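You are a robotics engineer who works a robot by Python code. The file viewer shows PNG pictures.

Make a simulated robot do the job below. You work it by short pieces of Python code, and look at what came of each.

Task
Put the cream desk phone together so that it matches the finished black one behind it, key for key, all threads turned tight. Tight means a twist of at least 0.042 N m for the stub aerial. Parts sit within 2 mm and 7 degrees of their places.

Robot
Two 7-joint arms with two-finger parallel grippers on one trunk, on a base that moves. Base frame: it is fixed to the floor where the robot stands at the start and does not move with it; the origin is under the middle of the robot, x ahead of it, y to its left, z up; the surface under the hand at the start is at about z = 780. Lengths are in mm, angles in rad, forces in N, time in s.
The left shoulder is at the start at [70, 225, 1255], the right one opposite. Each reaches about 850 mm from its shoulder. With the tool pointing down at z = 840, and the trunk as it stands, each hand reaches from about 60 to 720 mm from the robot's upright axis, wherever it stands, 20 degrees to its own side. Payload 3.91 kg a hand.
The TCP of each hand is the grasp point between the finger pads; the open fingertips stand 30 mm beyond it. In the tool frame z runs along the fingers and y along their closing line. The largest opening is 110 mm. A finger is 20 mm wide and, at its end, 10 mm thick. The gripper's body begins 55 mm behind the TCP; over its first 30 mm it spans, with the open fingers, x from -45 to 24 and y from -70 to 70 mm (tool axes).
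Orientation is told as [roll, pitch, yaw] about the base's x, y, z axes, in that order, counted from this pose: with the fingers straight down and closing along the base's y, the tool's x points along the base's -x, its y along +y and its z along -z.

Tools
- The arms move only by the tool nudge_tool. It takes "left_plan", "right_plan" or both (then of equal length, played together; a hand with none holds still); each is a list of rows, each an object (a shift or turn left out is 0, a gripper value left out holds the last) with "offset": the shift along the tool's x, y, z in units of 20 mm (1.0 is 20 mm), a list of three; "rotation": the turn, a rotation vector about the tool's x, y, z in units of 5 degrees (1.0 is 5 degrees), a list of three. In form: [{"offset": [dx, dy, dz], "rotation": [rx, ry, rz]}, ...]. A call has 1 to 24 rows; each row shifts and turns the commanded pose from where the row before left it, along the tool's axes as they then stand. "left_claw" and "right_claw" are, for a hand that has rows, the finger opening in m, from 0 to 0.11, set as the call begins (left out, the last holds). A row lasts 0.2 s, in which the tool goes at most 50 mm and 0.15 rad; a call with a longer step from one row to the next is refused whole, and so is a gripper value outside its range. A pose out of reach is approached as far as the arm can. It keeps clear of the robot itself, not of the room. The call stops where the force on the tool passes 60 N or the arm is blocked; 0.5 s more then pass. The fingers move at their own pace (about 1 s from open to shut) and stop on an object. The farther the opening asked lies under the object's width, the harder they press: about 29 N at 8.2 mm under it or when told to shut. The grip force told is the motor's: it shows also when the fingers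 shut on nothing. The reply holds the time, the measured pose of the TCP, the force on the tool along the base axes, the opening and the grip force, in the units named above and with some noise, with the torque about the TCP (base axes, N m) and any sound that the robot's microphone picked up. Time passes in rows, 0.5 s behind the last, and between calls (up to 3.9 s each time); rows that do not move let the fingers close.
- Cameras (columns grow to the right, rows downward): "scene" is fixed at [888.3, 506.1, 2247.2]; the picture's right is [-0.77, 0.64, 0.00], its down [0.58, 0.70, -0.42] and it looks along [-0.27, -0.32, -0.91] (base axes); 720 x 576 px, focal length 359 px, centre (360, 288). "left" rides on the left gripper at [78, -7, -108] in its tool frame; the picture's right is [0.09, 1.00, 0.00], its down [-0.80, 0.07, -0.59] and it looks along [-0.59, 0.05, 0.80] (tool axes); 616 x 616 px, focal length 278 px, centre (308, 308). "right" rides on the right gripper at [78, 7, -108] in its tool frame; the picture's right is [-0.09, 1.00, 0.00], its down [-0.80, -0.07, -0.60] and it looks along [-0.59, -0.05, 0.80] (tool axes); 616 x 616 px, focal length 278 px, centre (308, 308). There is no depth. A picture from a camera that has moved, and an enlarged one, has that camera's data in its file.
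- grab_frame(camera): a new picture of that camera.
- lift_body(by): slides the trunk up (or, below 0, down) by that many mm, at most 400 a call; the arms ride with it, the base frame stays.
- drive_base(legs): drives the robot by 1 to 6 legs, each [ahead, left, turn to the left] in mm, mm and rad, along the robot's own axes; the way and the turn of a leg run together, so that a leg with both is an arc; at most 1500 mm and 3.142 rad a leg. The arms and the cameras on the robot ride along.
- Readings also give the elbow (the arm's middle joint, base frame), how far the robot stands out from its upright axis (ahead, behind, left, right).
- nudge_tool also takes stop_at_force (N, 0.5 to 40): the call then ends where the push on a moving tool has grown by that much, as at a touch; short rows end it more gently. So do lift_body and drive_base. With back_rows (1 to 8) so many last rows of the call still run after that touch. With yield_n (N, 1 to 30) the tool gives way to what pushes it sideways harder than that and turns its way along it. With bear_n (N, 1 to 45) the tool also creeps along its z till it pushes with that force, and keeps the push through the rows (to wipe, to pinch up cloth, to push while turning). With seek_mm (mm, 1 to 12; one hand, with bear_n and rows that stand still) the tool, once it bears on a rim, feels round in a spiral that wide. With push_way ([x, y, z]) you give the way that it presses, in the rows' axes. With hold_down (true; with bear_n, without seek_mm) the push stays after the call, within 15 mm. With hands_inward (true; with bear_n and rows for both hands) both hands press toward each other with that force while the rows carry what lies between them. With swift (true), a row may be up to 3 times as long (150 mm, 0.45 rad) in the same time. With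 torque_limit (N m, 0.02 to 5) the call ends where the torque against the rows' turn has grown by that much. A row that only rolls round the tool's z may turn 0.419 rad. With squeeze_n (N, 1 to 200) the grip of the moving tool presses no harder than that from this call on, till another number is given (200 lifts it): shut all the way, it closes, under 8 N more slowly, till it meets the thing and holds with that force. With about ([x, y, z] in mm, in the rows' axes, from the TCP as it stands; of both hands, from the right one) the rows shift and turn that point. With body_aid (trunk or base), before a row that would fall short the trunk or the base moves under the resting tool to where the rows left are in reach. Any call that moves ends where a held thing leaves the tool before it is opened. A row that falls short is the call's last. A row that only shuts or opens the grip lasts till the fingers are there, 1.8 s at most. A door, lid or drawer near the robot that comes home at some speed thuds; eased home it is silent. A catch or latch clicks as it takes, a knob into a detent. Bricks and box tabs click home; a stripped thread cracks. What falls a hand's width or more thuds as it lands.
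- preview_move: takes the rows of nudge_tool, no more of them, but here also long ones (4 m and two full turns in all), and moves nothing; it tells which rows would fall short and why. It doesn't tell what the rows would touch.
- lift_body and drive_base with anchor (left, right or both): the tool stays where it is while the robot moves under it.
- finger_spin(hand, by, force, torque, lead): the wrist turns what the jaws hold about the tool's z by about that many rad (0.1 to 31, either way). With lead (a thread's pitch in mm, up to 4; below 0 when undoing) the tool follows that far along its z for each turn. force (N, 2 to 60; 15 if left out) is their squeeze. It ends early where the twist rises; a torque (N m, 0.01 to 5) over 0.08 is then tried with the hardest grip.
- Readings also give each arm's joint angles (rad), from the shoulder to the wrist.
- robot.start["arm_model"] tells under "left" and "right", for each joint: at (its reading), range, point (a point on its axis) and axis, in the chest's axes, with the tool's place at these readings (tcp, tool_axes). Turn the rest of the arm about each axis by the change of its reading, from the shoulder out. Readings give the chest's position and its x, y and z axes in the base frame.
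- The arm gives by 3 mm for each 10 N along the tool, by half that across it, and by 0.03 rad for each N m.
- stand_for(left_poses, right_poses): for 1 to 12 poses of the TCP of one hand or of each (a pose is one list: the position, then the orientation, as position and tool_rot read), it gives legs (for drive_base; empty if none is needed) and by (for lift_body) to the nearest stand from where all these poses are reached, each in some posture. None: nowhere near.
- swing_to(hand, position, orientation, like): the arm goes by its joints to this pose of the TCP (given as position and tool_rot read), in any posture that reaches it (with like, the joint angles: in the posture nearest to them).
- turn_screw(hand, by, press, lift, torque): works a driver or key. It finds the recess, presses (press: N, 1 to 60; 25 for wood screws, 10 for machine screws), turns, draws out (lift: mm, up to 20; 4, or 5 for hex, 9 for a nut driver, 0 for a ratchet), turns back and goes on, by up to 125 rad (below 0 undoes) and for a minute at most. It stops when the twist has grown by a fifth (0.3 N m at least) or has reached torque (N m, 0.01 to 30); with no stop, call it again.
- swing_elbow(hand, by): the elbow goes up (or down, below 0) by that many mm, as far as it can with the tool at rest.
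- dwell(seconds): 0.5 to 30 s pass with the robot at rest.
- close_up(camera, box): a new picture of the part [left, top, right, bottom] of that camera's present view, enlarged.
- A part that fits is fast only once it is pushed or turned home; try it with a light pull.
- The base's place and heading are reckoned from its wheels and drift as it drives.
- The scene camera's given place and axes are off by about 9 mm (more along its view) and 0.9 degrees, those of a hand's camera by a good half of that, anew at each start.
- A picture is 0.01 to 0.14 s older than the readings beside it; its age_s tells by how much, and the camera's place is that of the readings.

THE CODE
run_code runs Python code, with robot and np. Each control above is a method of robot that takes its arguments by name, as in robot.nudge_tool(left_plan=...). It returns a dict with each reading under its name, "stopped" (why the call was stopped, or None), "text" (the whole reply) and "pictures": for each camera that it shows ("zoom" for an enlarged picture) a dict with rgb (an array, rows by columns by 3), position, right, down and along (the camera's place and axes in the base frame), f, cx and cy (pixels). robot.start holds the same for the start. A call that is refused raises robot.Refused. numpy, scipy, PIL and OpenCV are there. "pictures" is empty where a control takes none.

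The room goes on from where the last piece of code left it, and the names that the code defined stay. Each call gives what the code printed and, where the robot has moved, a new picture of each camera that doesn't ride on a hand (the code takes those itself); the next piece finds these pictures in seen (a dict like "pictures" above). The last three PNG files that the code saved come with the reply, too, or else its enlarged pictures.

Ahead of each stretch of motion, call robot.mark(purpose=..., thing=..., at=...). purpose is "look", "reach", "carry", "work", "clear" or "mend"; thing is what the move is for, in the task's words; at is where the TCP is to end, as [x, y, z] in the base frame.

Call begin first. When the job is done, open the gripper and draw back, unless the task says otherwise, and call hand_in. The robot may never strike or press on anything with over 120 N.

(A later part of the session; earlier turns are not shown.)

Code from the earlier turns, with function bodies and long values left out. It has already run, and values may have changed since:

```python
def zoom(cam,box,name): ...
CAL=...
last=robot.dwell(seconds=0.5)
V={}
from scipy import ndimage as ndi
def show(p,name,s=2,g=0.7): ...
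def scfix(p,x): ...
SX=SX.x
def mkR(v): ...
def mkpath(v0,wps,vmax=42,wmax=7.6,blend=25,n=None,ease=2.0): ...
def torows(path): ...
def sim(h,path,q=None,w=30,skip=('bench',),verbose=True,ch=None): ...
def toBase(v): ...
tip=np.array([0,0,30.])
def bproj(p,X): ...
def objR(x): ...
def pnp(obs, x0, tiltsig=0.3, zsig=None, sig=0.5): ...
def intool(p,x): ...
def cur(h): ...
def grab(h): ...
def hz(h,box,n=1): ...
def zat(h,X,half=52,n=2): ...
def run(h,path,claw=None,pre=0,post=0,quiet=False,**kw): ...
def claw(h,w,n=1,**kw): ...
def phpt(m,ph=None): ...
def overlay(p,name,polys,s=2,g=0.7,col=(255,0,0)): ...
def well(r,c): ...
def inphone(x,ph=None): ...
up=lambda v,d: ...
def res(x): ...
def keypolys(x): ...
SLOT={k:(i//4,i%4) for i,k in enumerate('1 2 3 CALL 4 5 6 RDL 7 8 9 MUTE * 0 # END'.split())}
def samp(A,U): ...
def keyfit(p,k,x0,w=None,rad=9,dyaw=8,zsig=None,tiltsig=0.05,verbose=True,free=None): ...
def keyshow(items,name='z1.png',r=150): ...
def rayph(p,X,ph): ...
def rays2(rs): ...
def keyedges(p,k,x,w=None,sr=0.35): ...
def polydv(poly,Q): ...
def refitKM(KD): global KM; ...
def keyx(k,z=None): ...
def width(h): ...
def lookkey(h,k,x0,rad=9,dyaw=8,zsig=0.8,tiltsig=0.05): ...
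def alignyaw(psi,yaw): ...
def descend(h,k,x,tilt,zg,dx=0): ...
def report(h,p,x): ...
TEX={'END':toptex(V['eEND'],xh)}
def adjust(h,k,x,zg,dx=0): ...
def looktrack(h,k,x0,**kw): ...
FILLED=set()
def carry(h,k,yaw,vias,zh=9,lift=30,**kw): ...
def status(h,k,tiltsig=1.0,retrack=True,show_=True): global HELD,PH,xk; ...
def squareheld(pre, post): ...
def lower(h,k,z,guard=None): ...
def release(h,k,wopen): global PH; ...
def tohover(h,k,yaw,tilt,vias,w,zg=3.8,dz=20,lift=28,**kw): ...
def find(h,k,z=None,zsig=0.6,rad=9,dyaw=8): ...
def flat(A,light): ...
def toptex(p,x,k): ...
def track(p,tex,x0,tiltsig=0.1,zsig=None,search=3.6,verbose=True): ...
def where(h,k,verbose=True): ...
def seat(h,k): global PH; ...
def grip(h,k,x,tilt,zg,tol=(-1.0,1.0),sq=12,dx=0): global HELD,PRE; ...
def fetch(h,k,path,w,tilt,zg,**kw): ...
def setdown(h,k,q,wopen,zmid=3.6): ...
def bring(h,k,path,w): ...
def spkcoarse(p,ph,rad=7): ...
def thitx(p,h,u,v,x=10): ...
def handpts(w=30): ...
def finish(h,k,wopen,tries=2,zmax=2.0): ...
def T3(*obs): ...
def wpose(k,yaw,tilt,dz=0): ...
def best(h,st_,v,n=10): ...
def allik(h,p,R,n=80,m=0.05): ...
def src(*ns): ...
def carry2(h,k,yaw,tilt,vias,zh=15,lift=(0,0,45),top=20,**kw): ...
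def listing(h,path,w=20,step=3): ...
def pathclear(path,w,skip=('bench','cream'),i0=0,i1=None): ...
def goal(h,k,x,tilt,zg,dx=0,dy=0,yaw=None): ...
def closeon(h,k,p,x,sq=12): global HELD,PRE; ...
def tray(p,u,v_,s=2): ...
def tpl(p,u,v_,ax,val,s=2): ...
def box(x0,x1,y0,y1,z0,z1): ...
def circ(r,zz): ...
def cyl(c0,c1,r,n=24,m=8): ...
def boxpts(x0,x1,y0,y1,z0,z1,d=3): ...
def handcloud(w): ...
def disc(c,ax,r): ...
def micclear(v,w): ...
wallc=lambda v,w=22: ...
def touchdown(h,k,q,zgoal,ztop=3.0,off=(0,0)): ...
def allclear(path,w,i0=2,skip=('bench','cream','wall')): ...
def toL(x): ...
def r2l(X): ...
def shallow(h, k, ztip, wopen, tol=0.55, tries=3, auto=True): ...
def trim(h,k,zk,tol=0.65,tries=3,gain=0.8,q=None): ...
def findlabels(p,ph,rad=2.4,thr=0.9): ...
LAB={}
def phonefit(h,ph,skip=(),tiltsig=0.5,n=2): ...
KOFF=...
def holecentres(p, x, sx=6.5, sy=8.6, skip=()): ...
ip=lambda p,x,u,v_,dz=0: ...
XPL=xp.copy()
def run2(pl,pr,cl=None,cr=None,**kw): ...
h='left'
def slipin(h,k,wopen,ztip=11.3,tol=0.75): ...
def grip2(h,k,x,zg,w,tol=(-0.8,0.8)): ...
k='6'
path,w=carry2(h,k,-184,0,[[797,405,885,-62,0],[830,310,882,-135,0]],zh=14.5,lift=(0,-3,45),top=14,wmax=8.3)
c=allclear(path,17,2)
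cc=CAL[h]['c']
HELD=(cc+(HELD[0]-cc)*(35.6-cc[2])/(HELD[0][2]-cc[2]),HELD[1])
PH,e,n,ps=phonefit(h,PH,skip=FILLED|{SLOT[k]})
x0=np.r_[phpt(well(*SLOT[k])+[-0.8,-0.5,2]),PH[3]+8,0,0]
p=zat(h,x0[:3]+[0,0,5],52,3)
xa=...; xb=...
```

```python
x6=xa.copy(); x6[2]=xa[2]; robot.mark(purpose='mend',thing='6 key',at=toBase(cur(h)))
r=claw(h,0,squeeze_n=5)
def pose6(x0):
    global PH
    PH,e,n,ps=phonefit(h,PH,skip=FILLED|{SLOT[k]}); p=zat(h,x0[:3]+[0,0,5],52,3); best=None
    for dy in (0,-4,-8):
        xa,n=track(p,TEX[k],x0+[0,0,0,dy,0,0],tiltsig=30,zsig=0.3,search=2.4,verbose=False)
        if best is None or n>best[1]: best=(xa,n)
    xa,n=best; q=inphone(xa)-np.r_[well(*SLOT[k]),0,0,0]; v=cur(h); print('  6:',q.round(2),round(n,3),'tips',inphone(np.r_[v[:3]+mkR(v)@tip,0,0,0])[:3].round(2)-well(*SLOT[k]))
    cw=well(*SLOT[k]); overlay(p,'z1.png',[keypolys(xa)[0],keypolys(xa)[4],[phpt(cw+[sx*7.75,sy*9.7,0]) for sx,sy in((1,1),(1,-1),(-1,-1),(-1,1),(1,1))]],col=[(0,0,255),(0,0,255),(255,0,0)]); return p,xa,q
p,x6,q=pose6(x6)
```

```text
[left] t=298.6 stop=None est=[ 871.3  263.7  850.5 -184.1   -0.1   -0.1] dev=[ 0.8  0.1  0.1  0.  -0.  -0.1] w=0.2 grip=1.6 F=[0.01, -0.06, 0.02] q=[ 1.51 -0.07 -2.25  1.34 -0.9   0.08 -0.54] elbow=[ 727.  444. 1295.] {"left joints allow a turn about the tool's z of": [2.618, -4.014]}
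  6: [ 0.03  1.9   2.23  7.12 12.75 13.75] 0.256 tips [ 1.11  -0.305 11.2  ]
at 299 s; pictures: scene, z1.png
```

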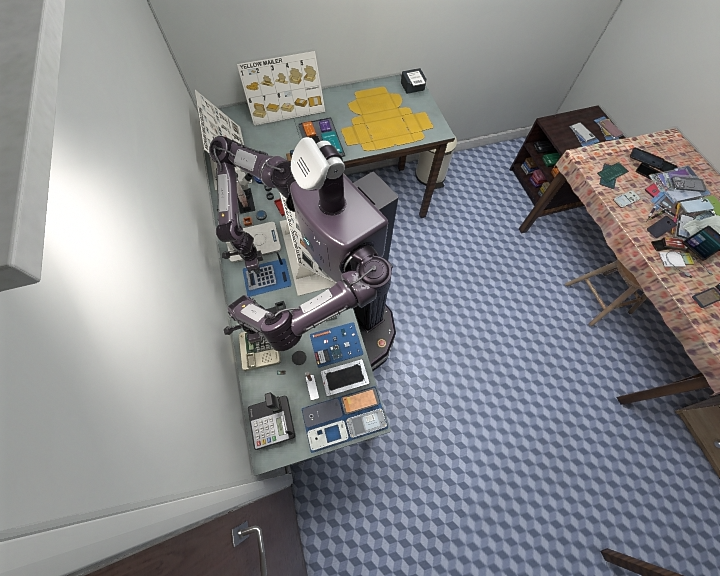

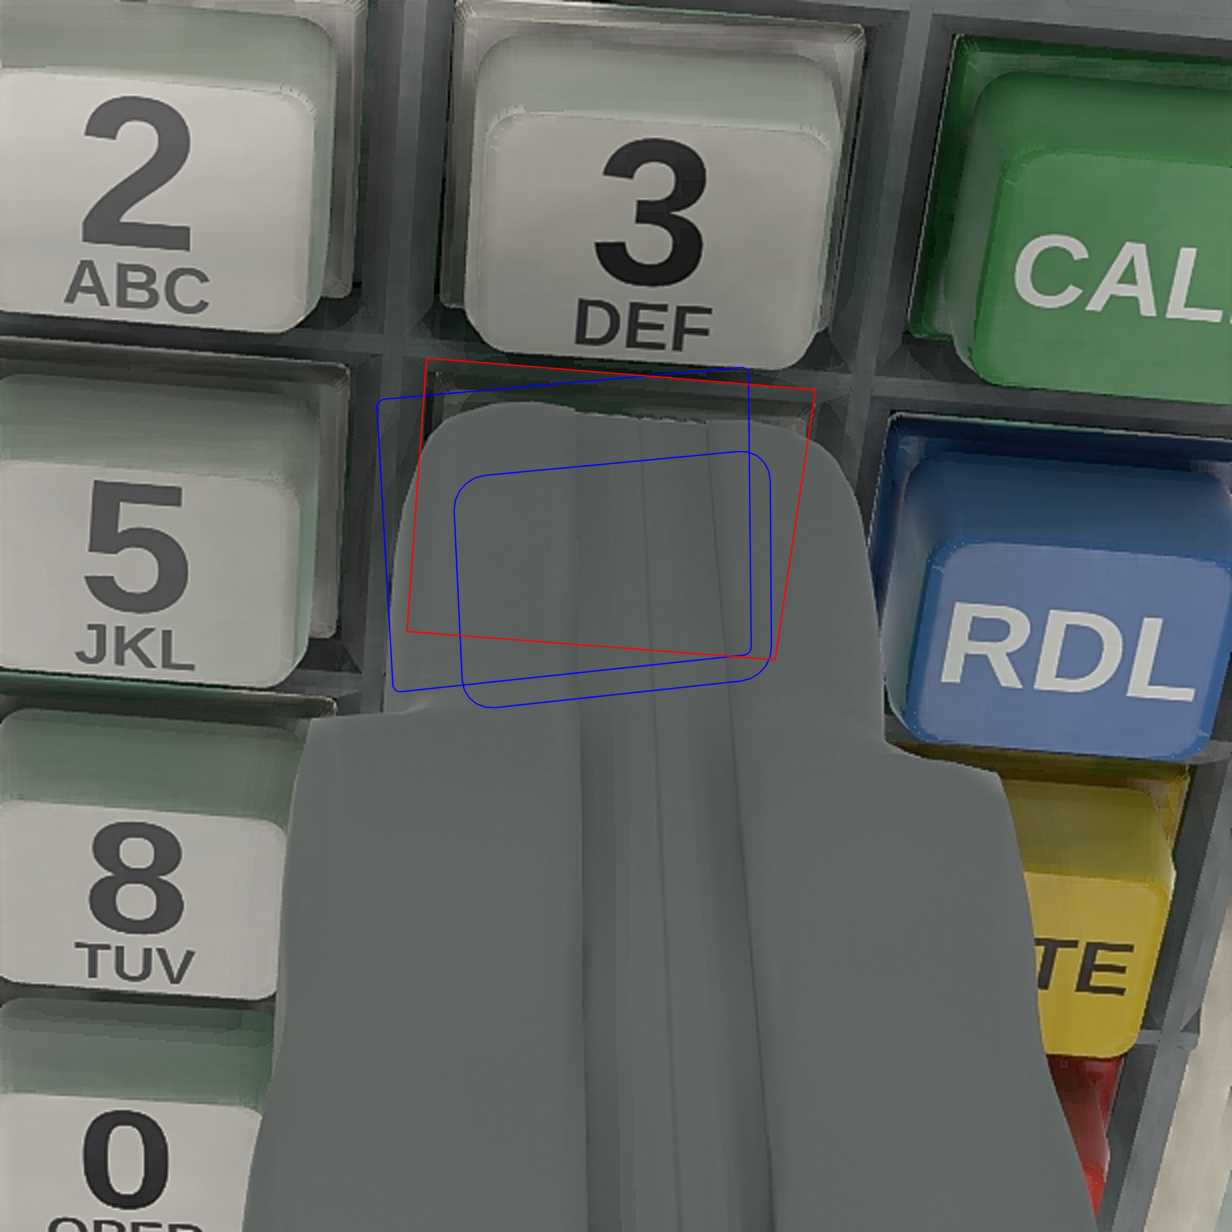

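```python
def platefit(h,x0,half=150,skip=(),tiltsig=0.5,centre=(10,0,0),coarse=5):
    p=zat(h,objR(x0)@np.array(centre,float)+x0[:3],half,3); x=np.array(x0,float)
    if coarse:
        G=ndi.gaussian_filter(p['rgb'].astype(float)[...,0],3); g=np.arange(-coarse,coarse+.01,0.5); d=np.array([[a,b,0] for a in g for b in g])
        Hh=np.array([well(r_,c_)+[sx*5,sy*7,0] for r_ in range(4) for c_ in range(4) for sx in(-1,1) for sy in(-1,1)]); Wb=np.array([well(r_,c_)+e for r_ in range(4) for c_ in range(4) for e in([9,0,0],[-9,0,0],[0,11,0],[0,-11,0])])
        f=lambda M:samp(G,bproj(p,(M@objR(x).T+x[:3])[None]+d[:,None])).mean(1); x[:3]+=d[(f(Wb)-f(Hh)).argmax()]
    for it in range(3):
        o,sz=holecentres(p,x,6.7,8.7,skip); good=(np.abs(sz-[13.4,17.4])<0.7).all(1) if it else np.ones(len(o),bool); o=[a for a,b in zip(o,good) if b]; x,e=pnp(o,np.r_[x[:4],x0[4:]],tiltsig=tiltsig)
    print('  plate',x.round(2),round(e,2),len(o),sz[good].mean(0).round(2)); return p,x
p,XPL=platefit('right',np.r_[XPL[:4],0,0])
vl=cur('left'); vr=cur('right'); park=np.array([850,562,1012,-100,28,0.])
gp=np.r_[objR(XPL)@np.array([15,0,0])+XPL[:3]+[0,0,30-4],180+XPL[3],0,0]; hv=up(gp,16)
pl=mkpath(vl,[up(vl,30),[845,380,960,-150,8],[848,480,1010,-118,20],park],n=15); pr=mkpath(vr,[hv],n=15)
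sim('left',pl,w=110,skip=('bench','cream')); sim('right',pr,w=110,skip=('bench','plate')); print(allclear(pl,110)); print(robot.preview_move(left_plan=torows(pl),right_plan=torows(pr))['text'])
```

```text
plate [806.76 -24.6  795.42  -0.63  -0.12   0.  ] 0.09 9 [13.47 17.37]
left: rows 15, ikfail [], arm (45.5, 'wall', 13)@10, hand (6.7, 'wall', 50)@0, self 132, end q [ 1.7   0.73 -2.07  1.21 -1.23  0.72 -0.04] elbow [ 594.  630. 1345.]
right: rows 15, ikfail [], arm (74.4, 'wall', 16)@0, hand (45.3, 'durra', 79)@15, self 146, end q [ 1.17  1.19 -1.99  2.02 -0.89 -0.46 -0.5 ] elbow [ 796. -264. 1266.]
('obj', (28.7, 'cradle'), 'wall', np.float64(16.5), 'mic', None)
every row is in reach
at 299 s; pictures: scene, 1487_zoom.png, 1488_zoom.png, 1489_zoom.png
```

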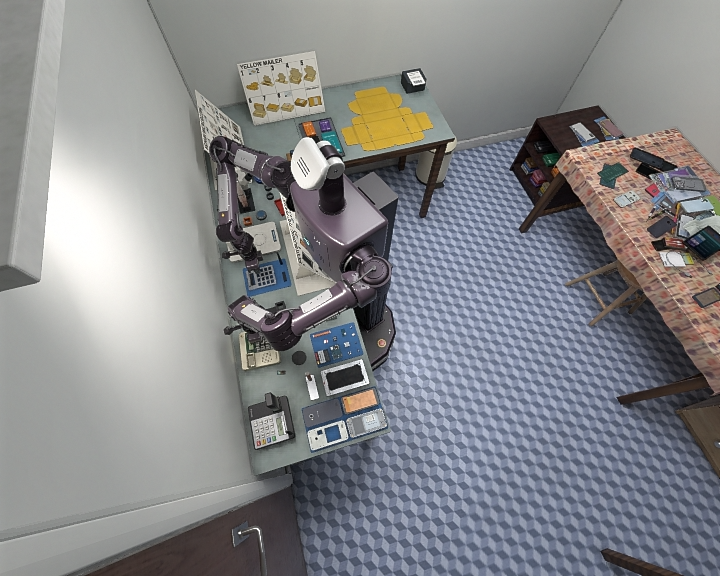

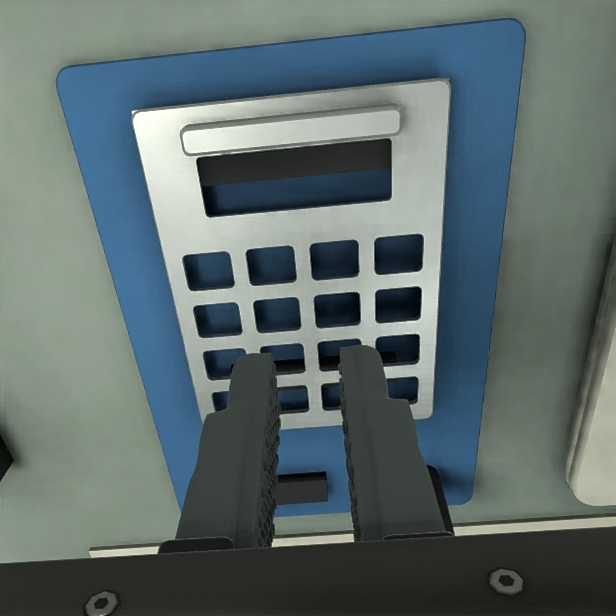

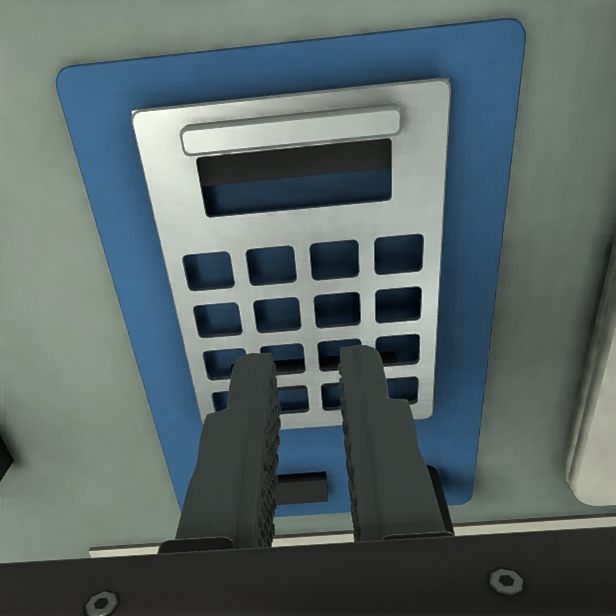

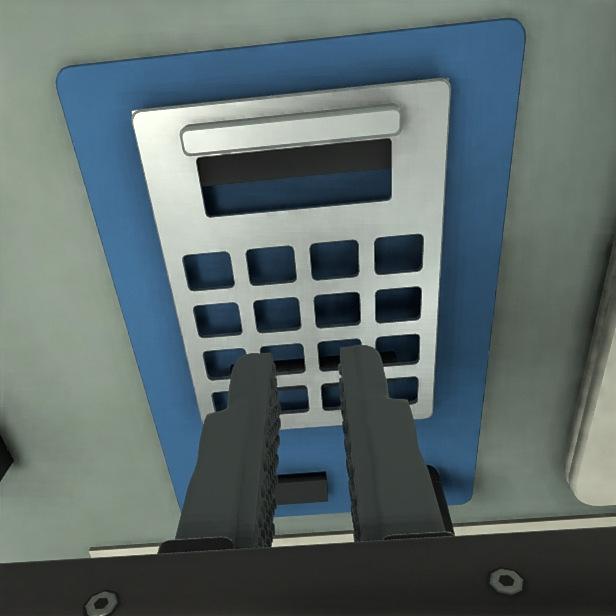

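```python
h='left'; robot.mark(purpose='clear',thing='6 key',at=toBase(park))
r=run(h,mkpath(vl,[up(vl,30)],n=3),claw=110,post=1)
FILLED.add(SLOT['6']); PH,e,n,ps=phonefit(h,PH,skip=FILLED); print(PH.round(2),e,n)
for kk in sorted(SLOT,key=SLOT.get): where(h,kk)
V['Lall']=zat(h,phpt([18,0,5]),115,3); V['Lall']['PH']=PH.copy(); show(V['Lall'],'a.png')
V['L_7s']=zat(h,phpt([90.5,-34.5,4]),52,3); V['L_7s']['PH']=PH.copy()
```

```text
[left] t=299.9 stop=None est=[ 871.2  263.8  880.6 -184.1   -0.1   -0.1] dev=[-0.7  0.7  1.   0.1  0.  -0.2] w=110.0 grip=0.0 F=[0.1, -0.3, 0.1] q=[ 1.57 -0.03 -2.21  1.42 -0.94  0.09 -0.52] elbow=[ 729.  452. 1314.] {"left joints allow a turn about the tool's z of": [2.793, -3.84]}
[862.58 274.98 808.68  -3.84  -0.11  -0.11] 0.3661980353010498 (16, 34)
  1: [ 0.12 -0.29  1.03  0.01] ncc=0.996 per mm down [-0.34  0.2 ]; at z=0: [-0.23 -0.08]
  2: [-0.08  0.2   0.98  0.13] ncc=0.995 per mm down [-0.34  0.07]; at z=0: [-0.42  0.27]
  3: [-0.03  0.02  0.85  1.12] ncc=0.996 per mm down [-0.34 -0.06]; at z=0: [-0.32 -0.04]
  CALL: [ 0.06 -0.26  0.45 -0.07] ncc=0.988 per mm down [-0.34 -0.2 ]; at z=0: [-0.09 -0.35]
  4: [0.31 0.21 0.51 0.01] ncc=0.996 per mm down [-0.45  0.2 ]; at z=0: [0.09 0.32]
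  5: [ 0.14 -0.02  1.11  0.16] ncc=0.997 per mm down [-0.45  0.07]; at z=0: [-0.37  0.06]
  6: [ 0.26 -0.24  0.73  0.21] ncc=0.997 per mm down [-0.45 -0.06]; at z=0: [-0.07 -0.29]
  RDL: [-0.59 -0.15 -0.09 -0.01] ncc=0.993 per mm down [-0.45 -0.2 ]; at z=0: [-0.55 -0.13]
  7: [ 0.59 -0.04  1.23  0.84] ncc=0.979 per mm down [-0.56  0.2 ]; at z=0: [-0.1   0.21]
  8: [-0.35 -0.26  0.3  -0.04] ncc=0.992 per mm down [-0.56  0.07]; at z=0: [-0.52 -0.24]
  9: [ 0.   -0.34  0.26  0.11] ncc=0.990 per mm down [-0.56 -0.07]; at z=0: [-0.14 -0.36]
  MUTE: [ 0.3   0.09  0.93 -0.2 ] ncc=0.994 per mm down [-0.56 -0.2 ]; at z=0: [-0.22 -0.09]
  *: [-0.12  0.18  0.6   0.14] ncc=0.987 per mm down [-0.67  0.2 ]; at z=0: [-0.52  0.31]
  0: [0.37 0.05 0.94 1.1 ] ncc=0.995 per mm down [-0.67  0.07]; at z=0: [-0.26  0.11]
  #: [-0.13  0.08  0.08  0.08] ncc=0.990 per mm down [-0.67 -0.06]; at z=0: [-0.19  0.07]
  END: [-1.48 -0.72 -1.89  0.51] ncc=0.982 per mm down [-0.67 -0.2 ]; at z=0: [-0.21 -0.35]
at 300 s; pictures: scene, a.png
```

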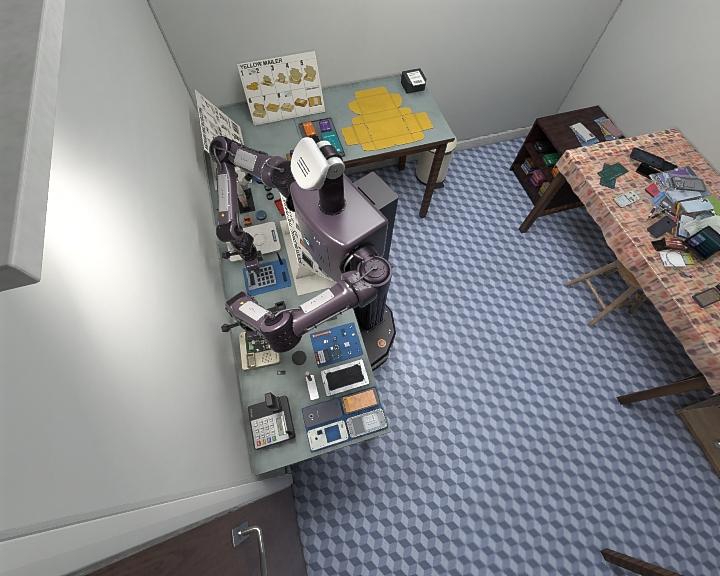

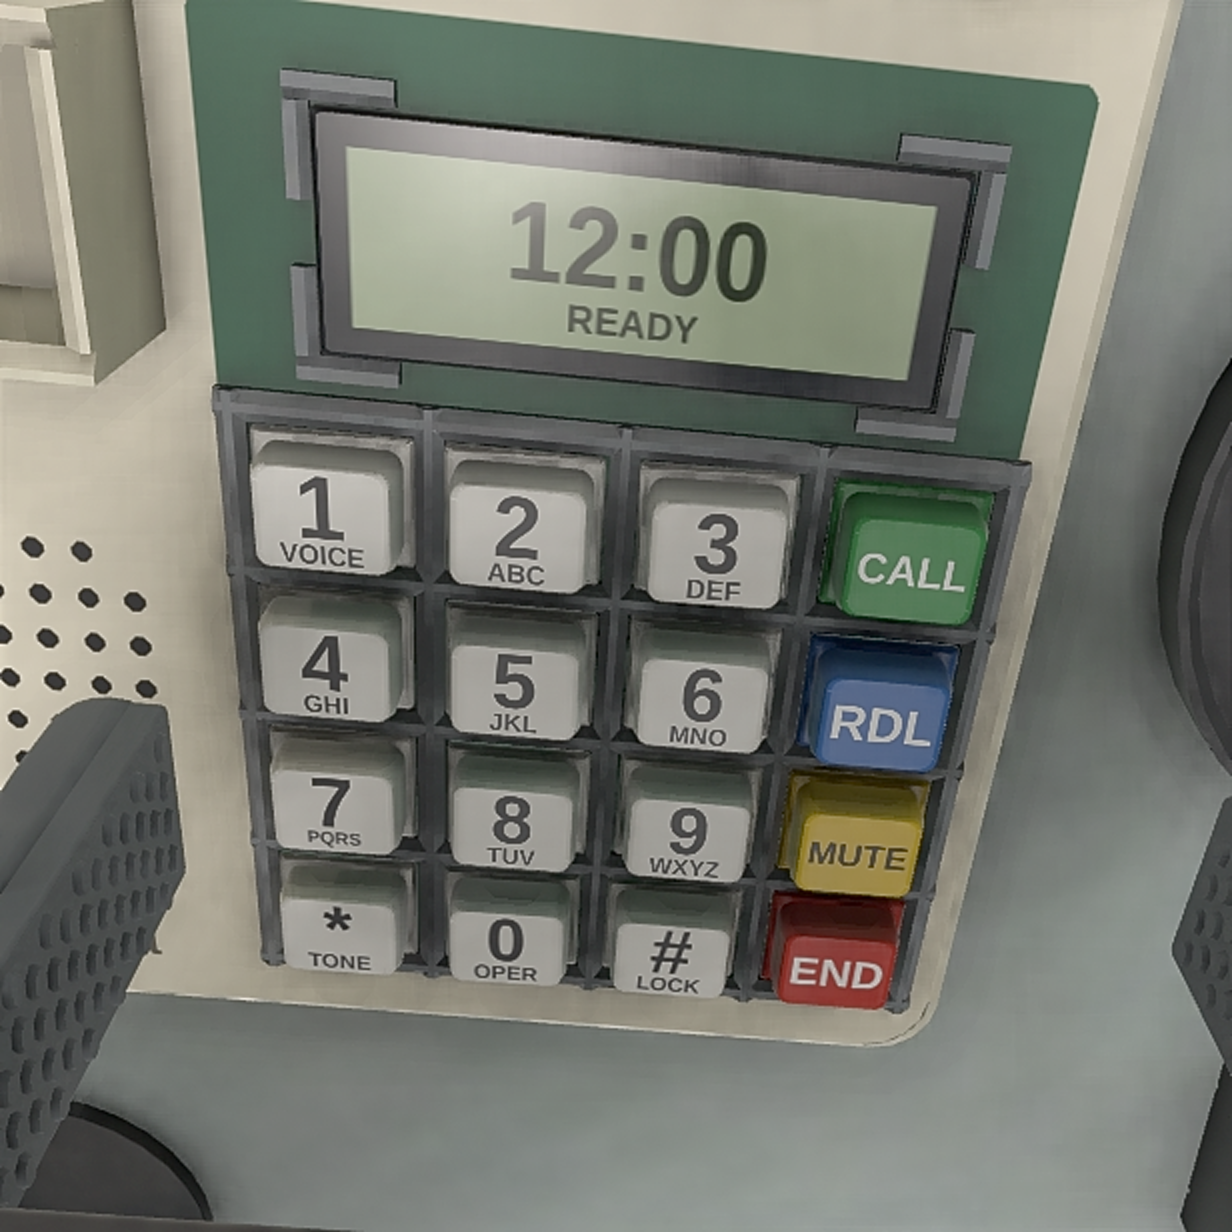

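```python
LAB.clear(); findlabels(V['Lall'],PH); 
for kk,(d,n) in LAB.items(): KOFF[kk]=KOFF.get(kk,np.zeros(3))+d*(1.0 if kk in('6','5','0','MUTE') else 0.5)
PHL=PH.copy(); vl=cur('left')
pl=mkpath(vl,[[845,380,960,-150,8],[848,480,1010,-118,20],park],n=14); pr=mkpath(cur('right'),[hv],n=14)
print(allclear(pl,110,0))
robot.mark(purpose='reach',thing='face plate',at=toBase(gp))
r=run2(pl,pr,cr=110); h='right'
p,XPL=platefit(h,XPL,half=170); show(grab(h),'a.png'); V['L9']=grab('left'); show(V['L9'],'b.png')
print(intool(p,XPL)[0].round(2))
```

```text
('obj', (27.8, 'cradle'), 'wall', np.float64(16.2), 'mic', None)
  [left] t=303.8 stop=None est=[ 850.4  562.2 1011.4  -99.9   27.9   -0.1] dev=[ 0.6  0.4 -1.1  0.1 -0.1 -0.2] w=110.0 F=[0.5, -0.4, -0.4] q=[ 1.7   0.75 -2.05  1.23 -1.25  0.7  -0.03]
  [right] t=303.8 stop=None est=[822.1 -24.6 837.3 179.4  -0.1   0.1] dev=[ 0.6  0.2 -0.2 -0.  -0.1  0.1] w=110.1 F=[-0.1, -0.2, -0.3] q=[ 1.16  1.2  -1.97  2.04 -0.89 -0.46 -0.5 ]
  plate [806.87 -23.92 795.26  -0.62  -0.29   0.09] 0.08 16 [13.48 17.38]
[-15.26  -0.61  42.08]
at 304 s; pictures: scene, a.png, b.png
```

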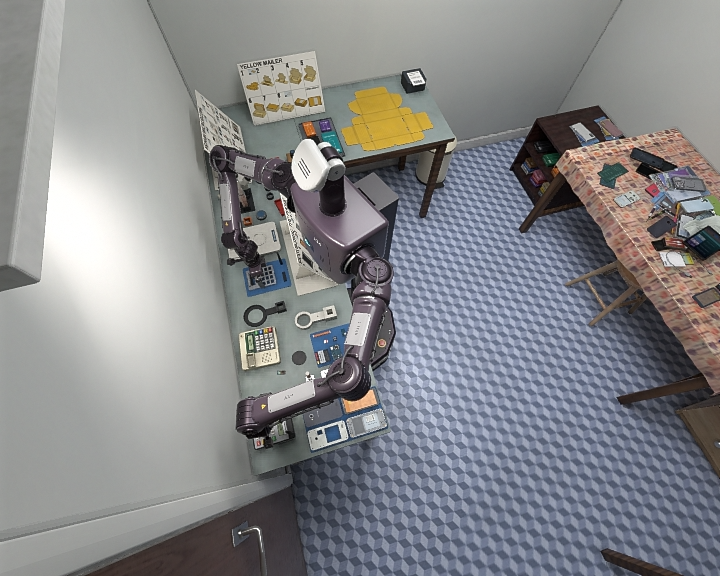

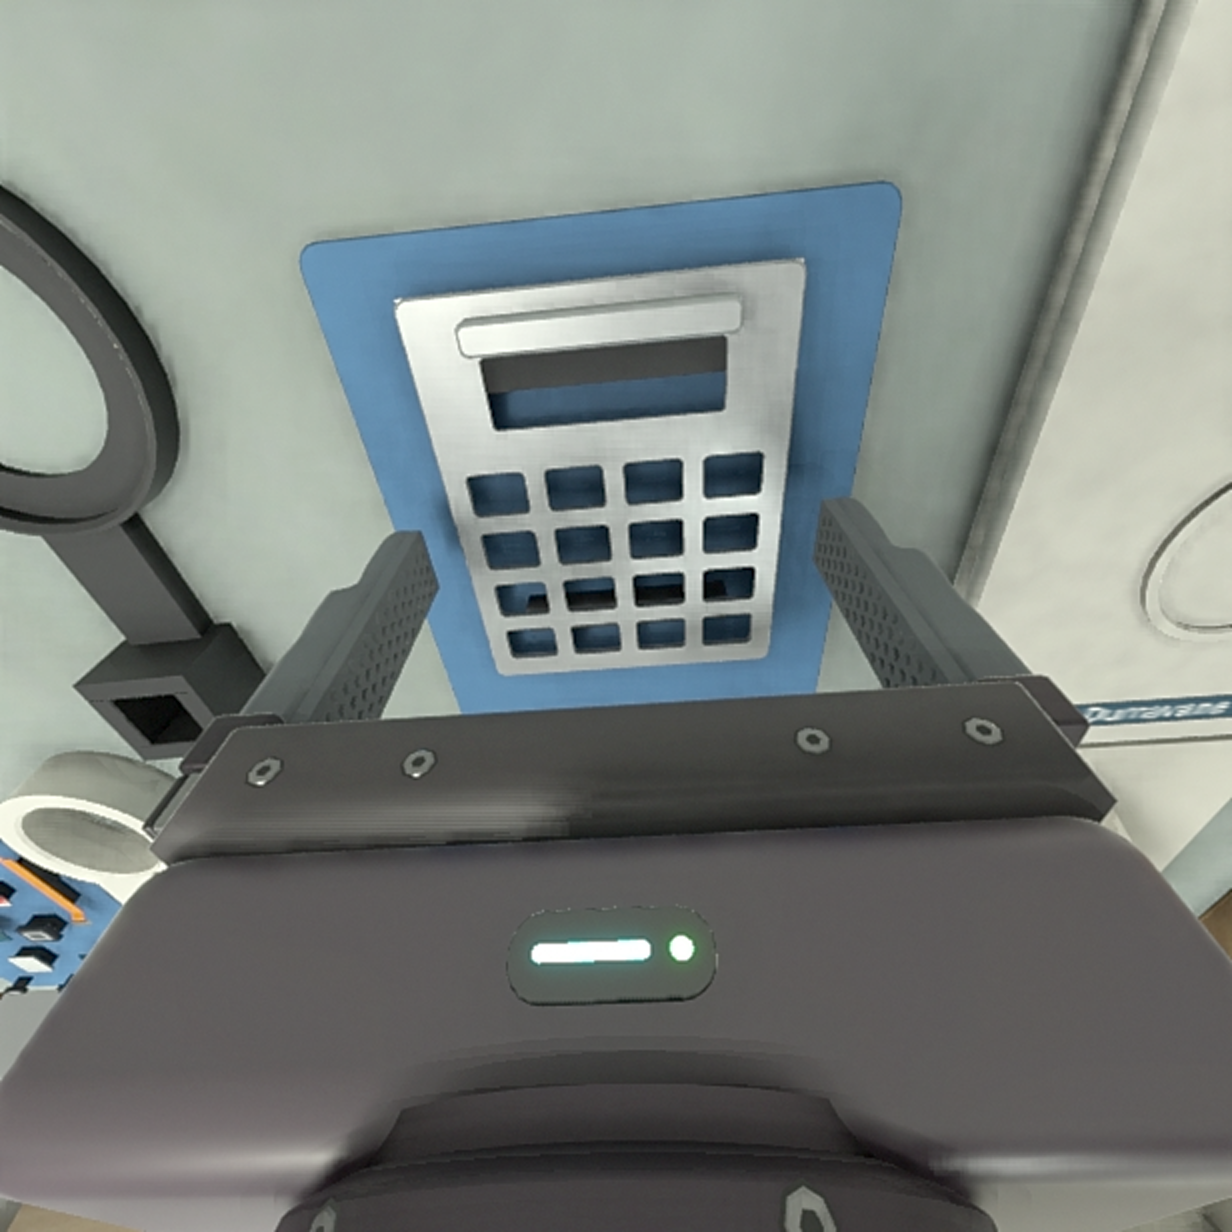

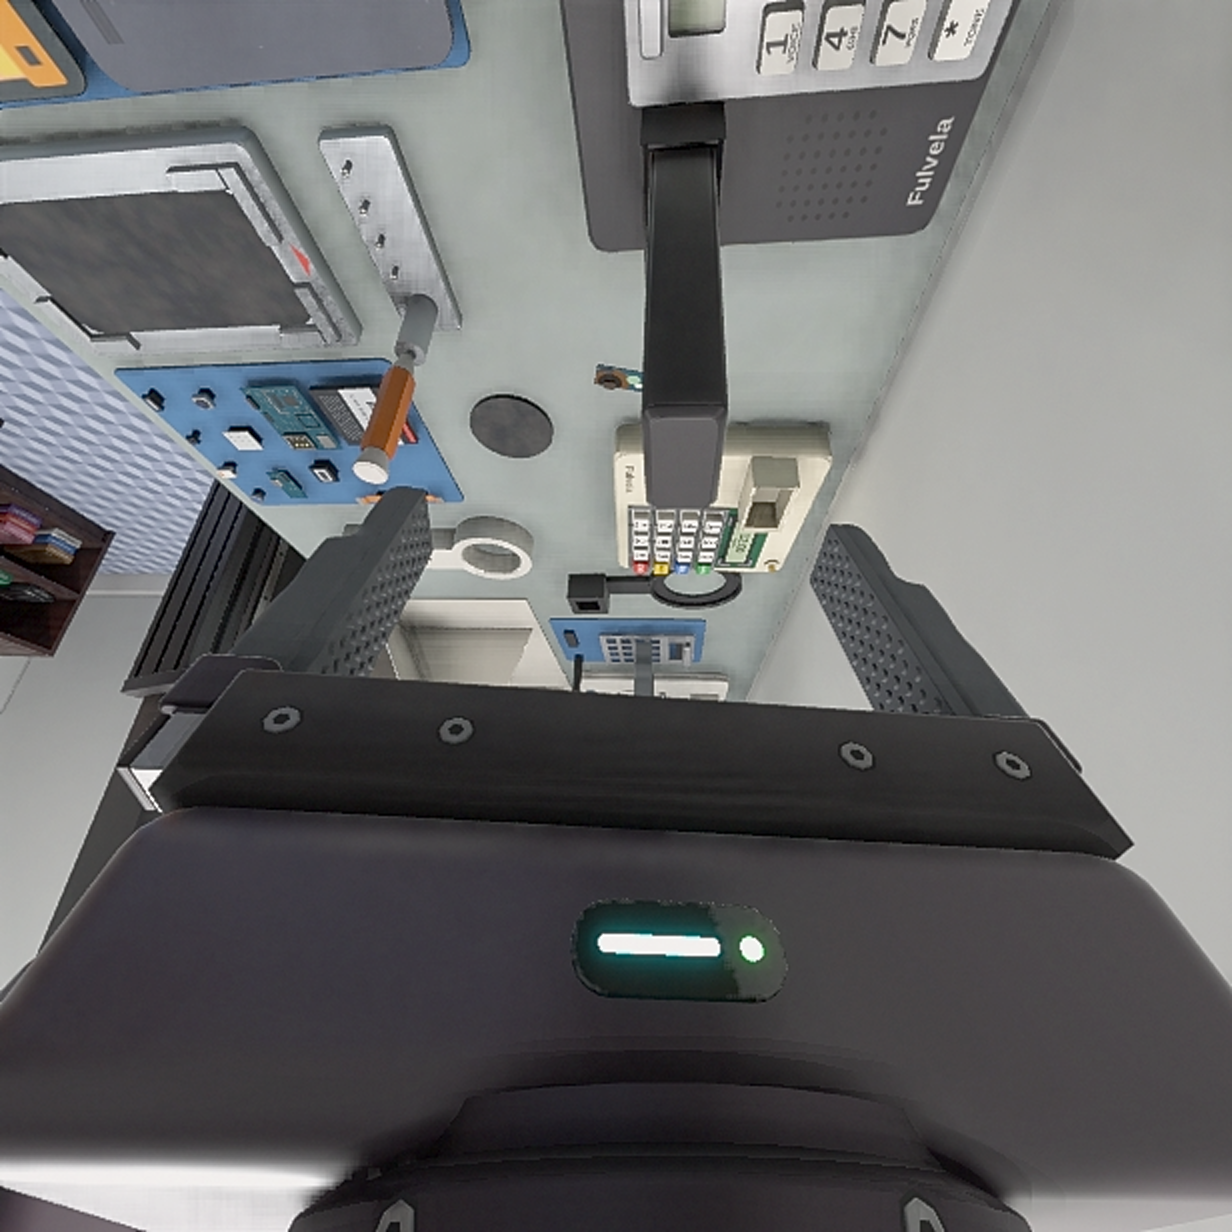

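```python
pa=hz('left',[295,305,365,345],3); show(pa,'a.png'); pb=hz('left',[370,0,500,130],3); show(pb,'b.png'); print(pa['rgb'].shape)
pc=zat('right',objR(XPL)@np.array([78,-45,0])+XPL[:3],30,3); show(pc,'c.png')
```

```text
(616, 616, 3)
at 304 s; pictures: a.png, b.png, c.png
```

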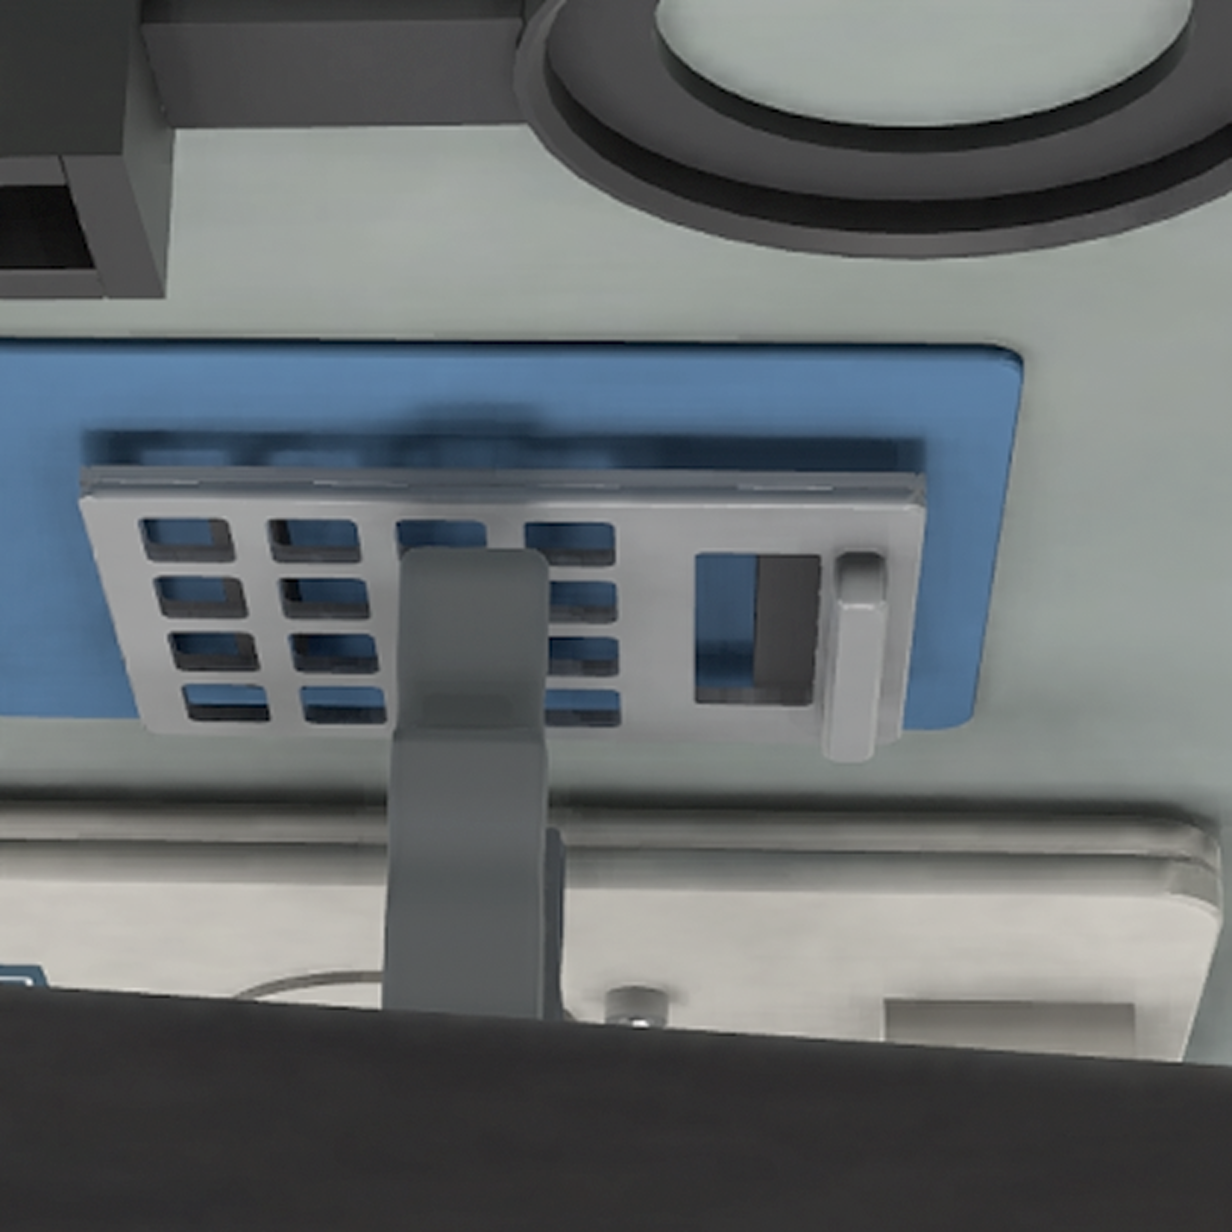

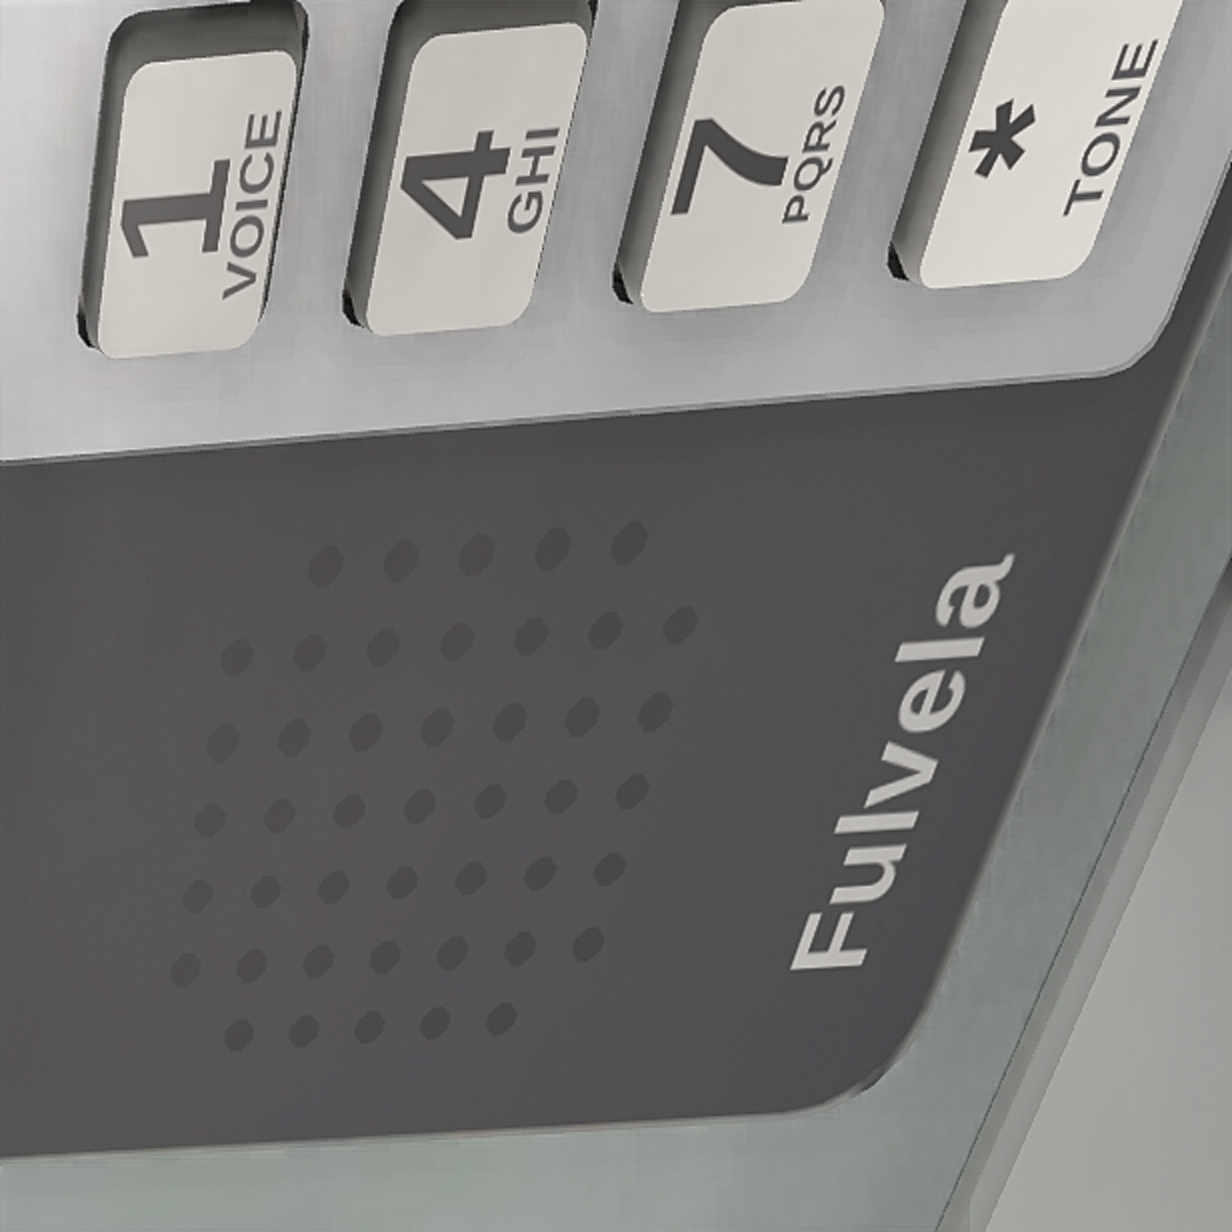

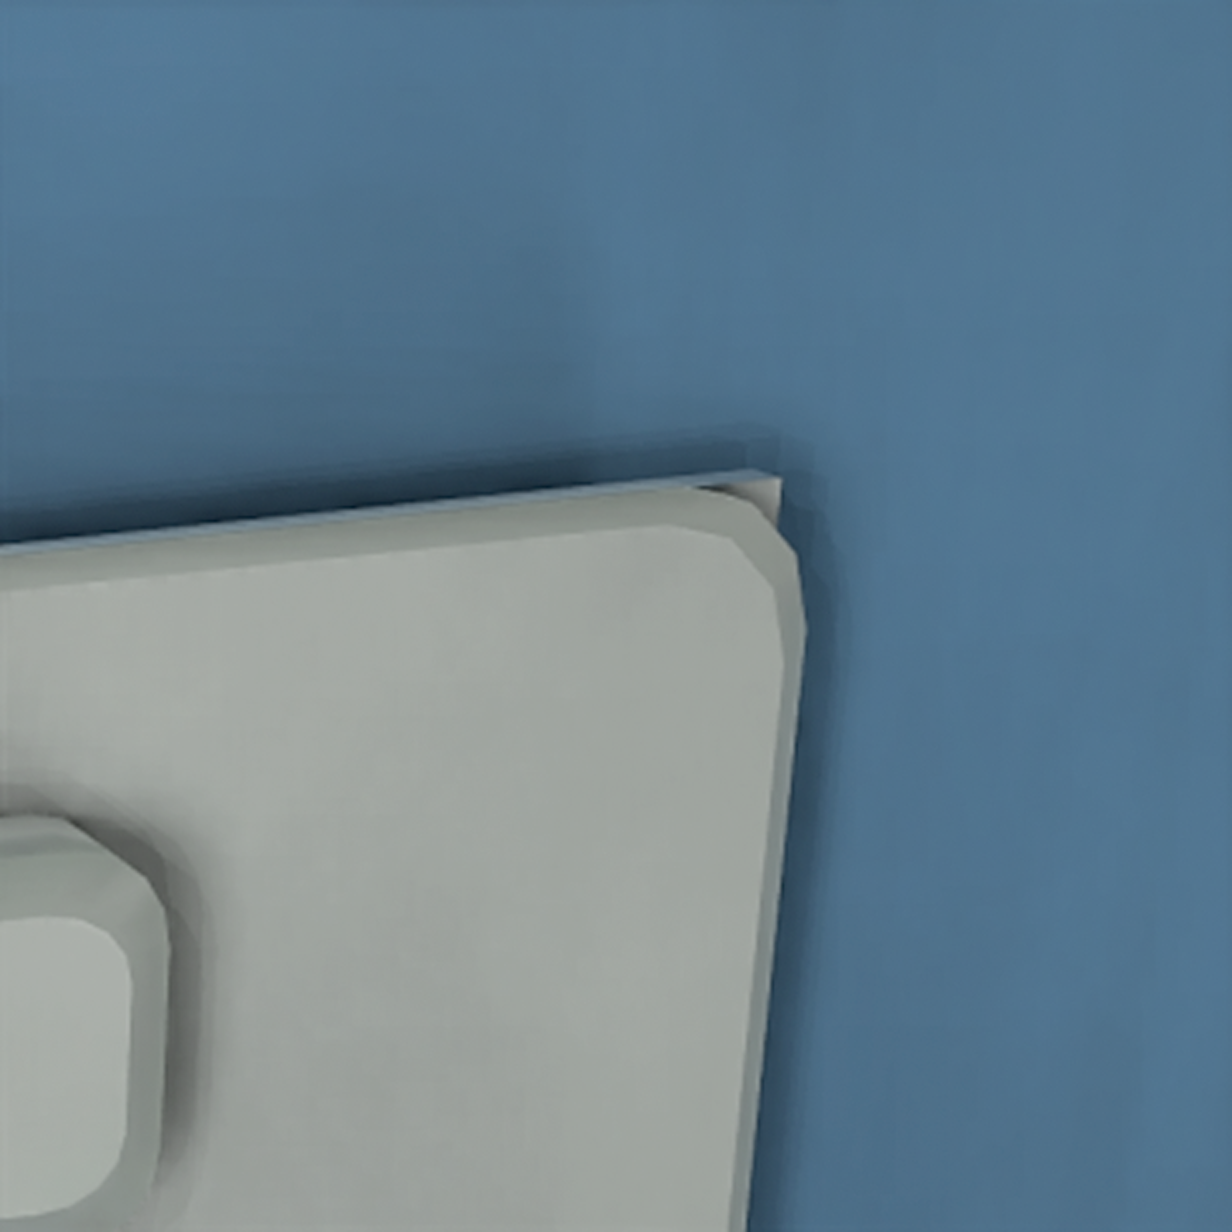

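```python
v=cur(h); gp=np.r_[objR(np.r_[XPL[:4],0,0])@np.array([15,0,0])+XPL[:3]+[0,0,24.6],180+XPL[3],0,0]; print((gp-v).round(2))
r=run(h,mkpath(v,[up(gp,10),gp],vmax=7,blend=3),post=1)
p,XPL=platefit(h,XPL,half=175); tp=intool(p,XPL)[0]; print(tp.round(2))
pa=hz('left',[305,310,345,350],3); show(pa,'a.png')
```

```text
[ -0.22   0.55 -17.49   0.01   0.05  -0.09]
  [right] t=305.1 stop=None est=[822.1 -24.  819.8 179.4  -0.    0. ] dev=[ 1.8  0.8 -0.2 -0.1 -0.1  0.1] w=110.1 grip=0.0 F=[0.3, -0.6, 0.4] q=[ 1.12  1.16 -1.98  1.98 -0.84 -0.47 -0.53] elbow=[ 796. -260. 1256.] {"right joints allow a turn about the tool's z of": [3.665, -2.618]}
  plate [805.56 -24.53 796.05  -0.57  -0.32   0.2 ] 0.07 16 [13.52 17.39]
[-16.58   0.74  23.76]
at 305 s; pictures: scene, a.png
```

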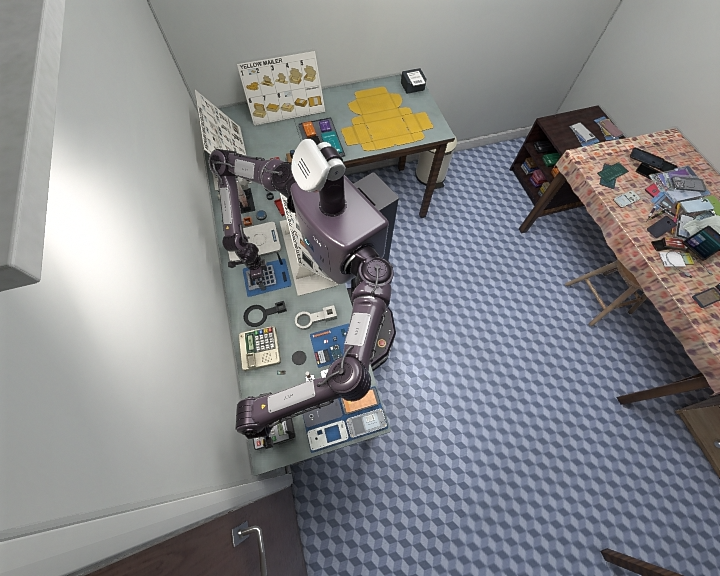

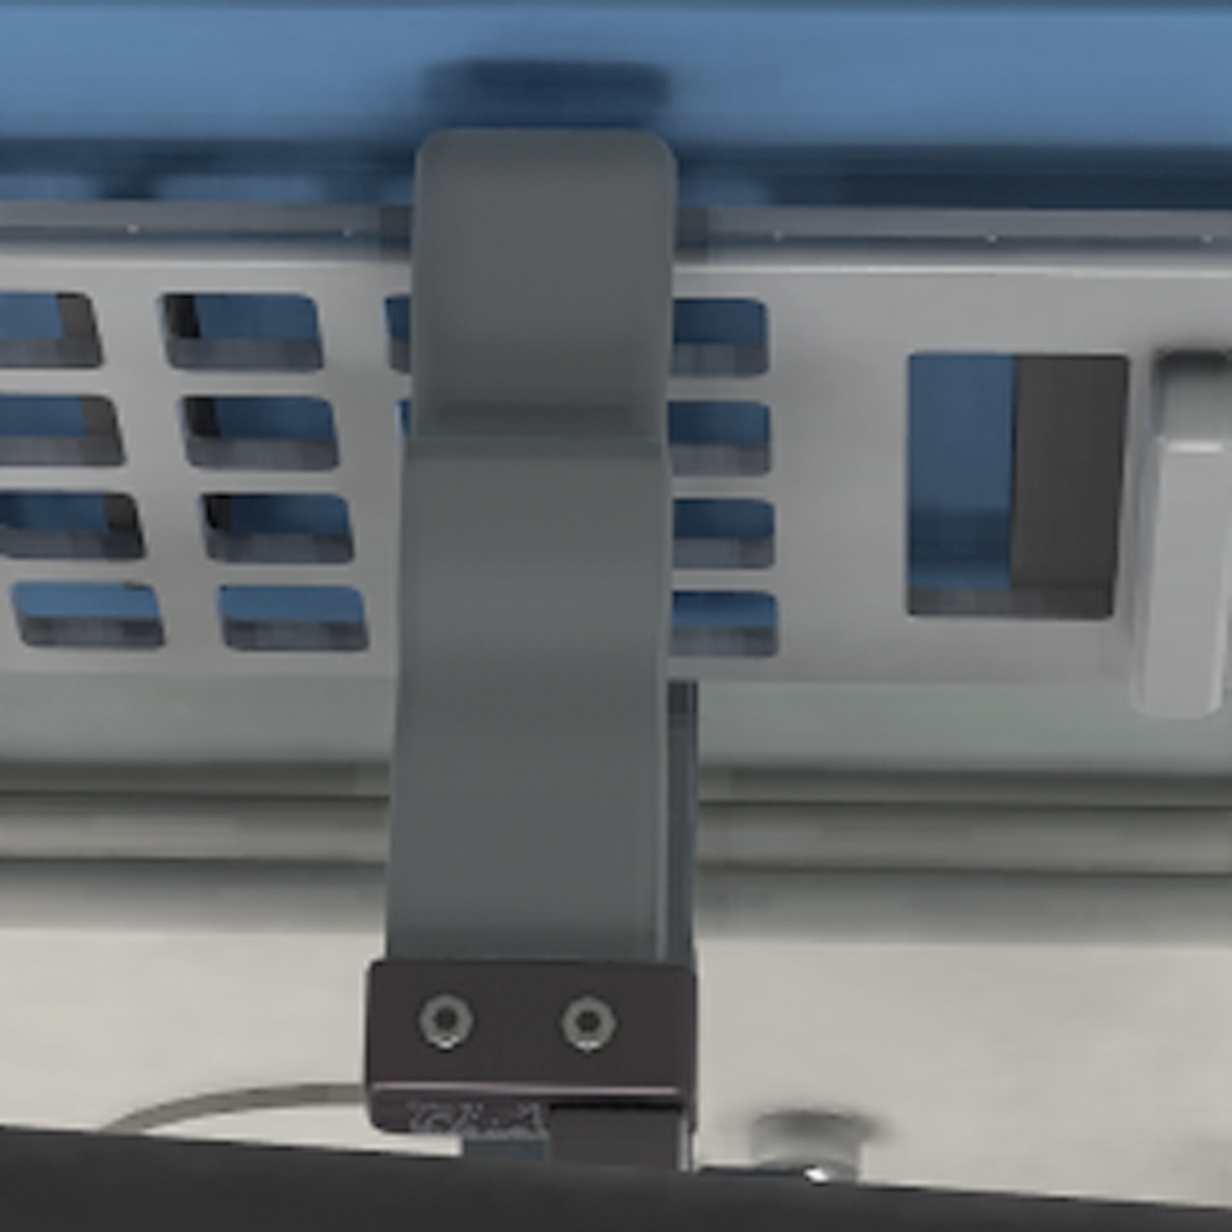

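```python
v=cur(h); r=run(h,mkpath(v,[v+[-0.8,-0.4,1.6,0,0,0]],n=1),post=1,quiet=True)
p,XPL=platefit(h,XPL,half=175,coarse=0); tp=intool(p,XPL)[0]; print(tp.round(2))
if 24.6<tp[2]<26.6:
    r=claw(h,0,squeeze_n=28)
    p,XPL=platefit(h,XPL,half=175,coarse=2); HELD=intool(p,XPL); print(HELD[0].round(2)); print(r['text'][:900])
    pa=hz('left',[305,310,345,350],3); show(pa,'a.png'); show(p,'b.png')
```

```text
plate [806.39 -24.86 796.69  -0.6   -0.28   0.17] 0.08 16 [13.52 17.4 ]
[-15.17   0.66  24.44]
at 306 s; pictures: scene, 1582_zoom.png, 1583_zoom.png, 1584_zoom.png
```

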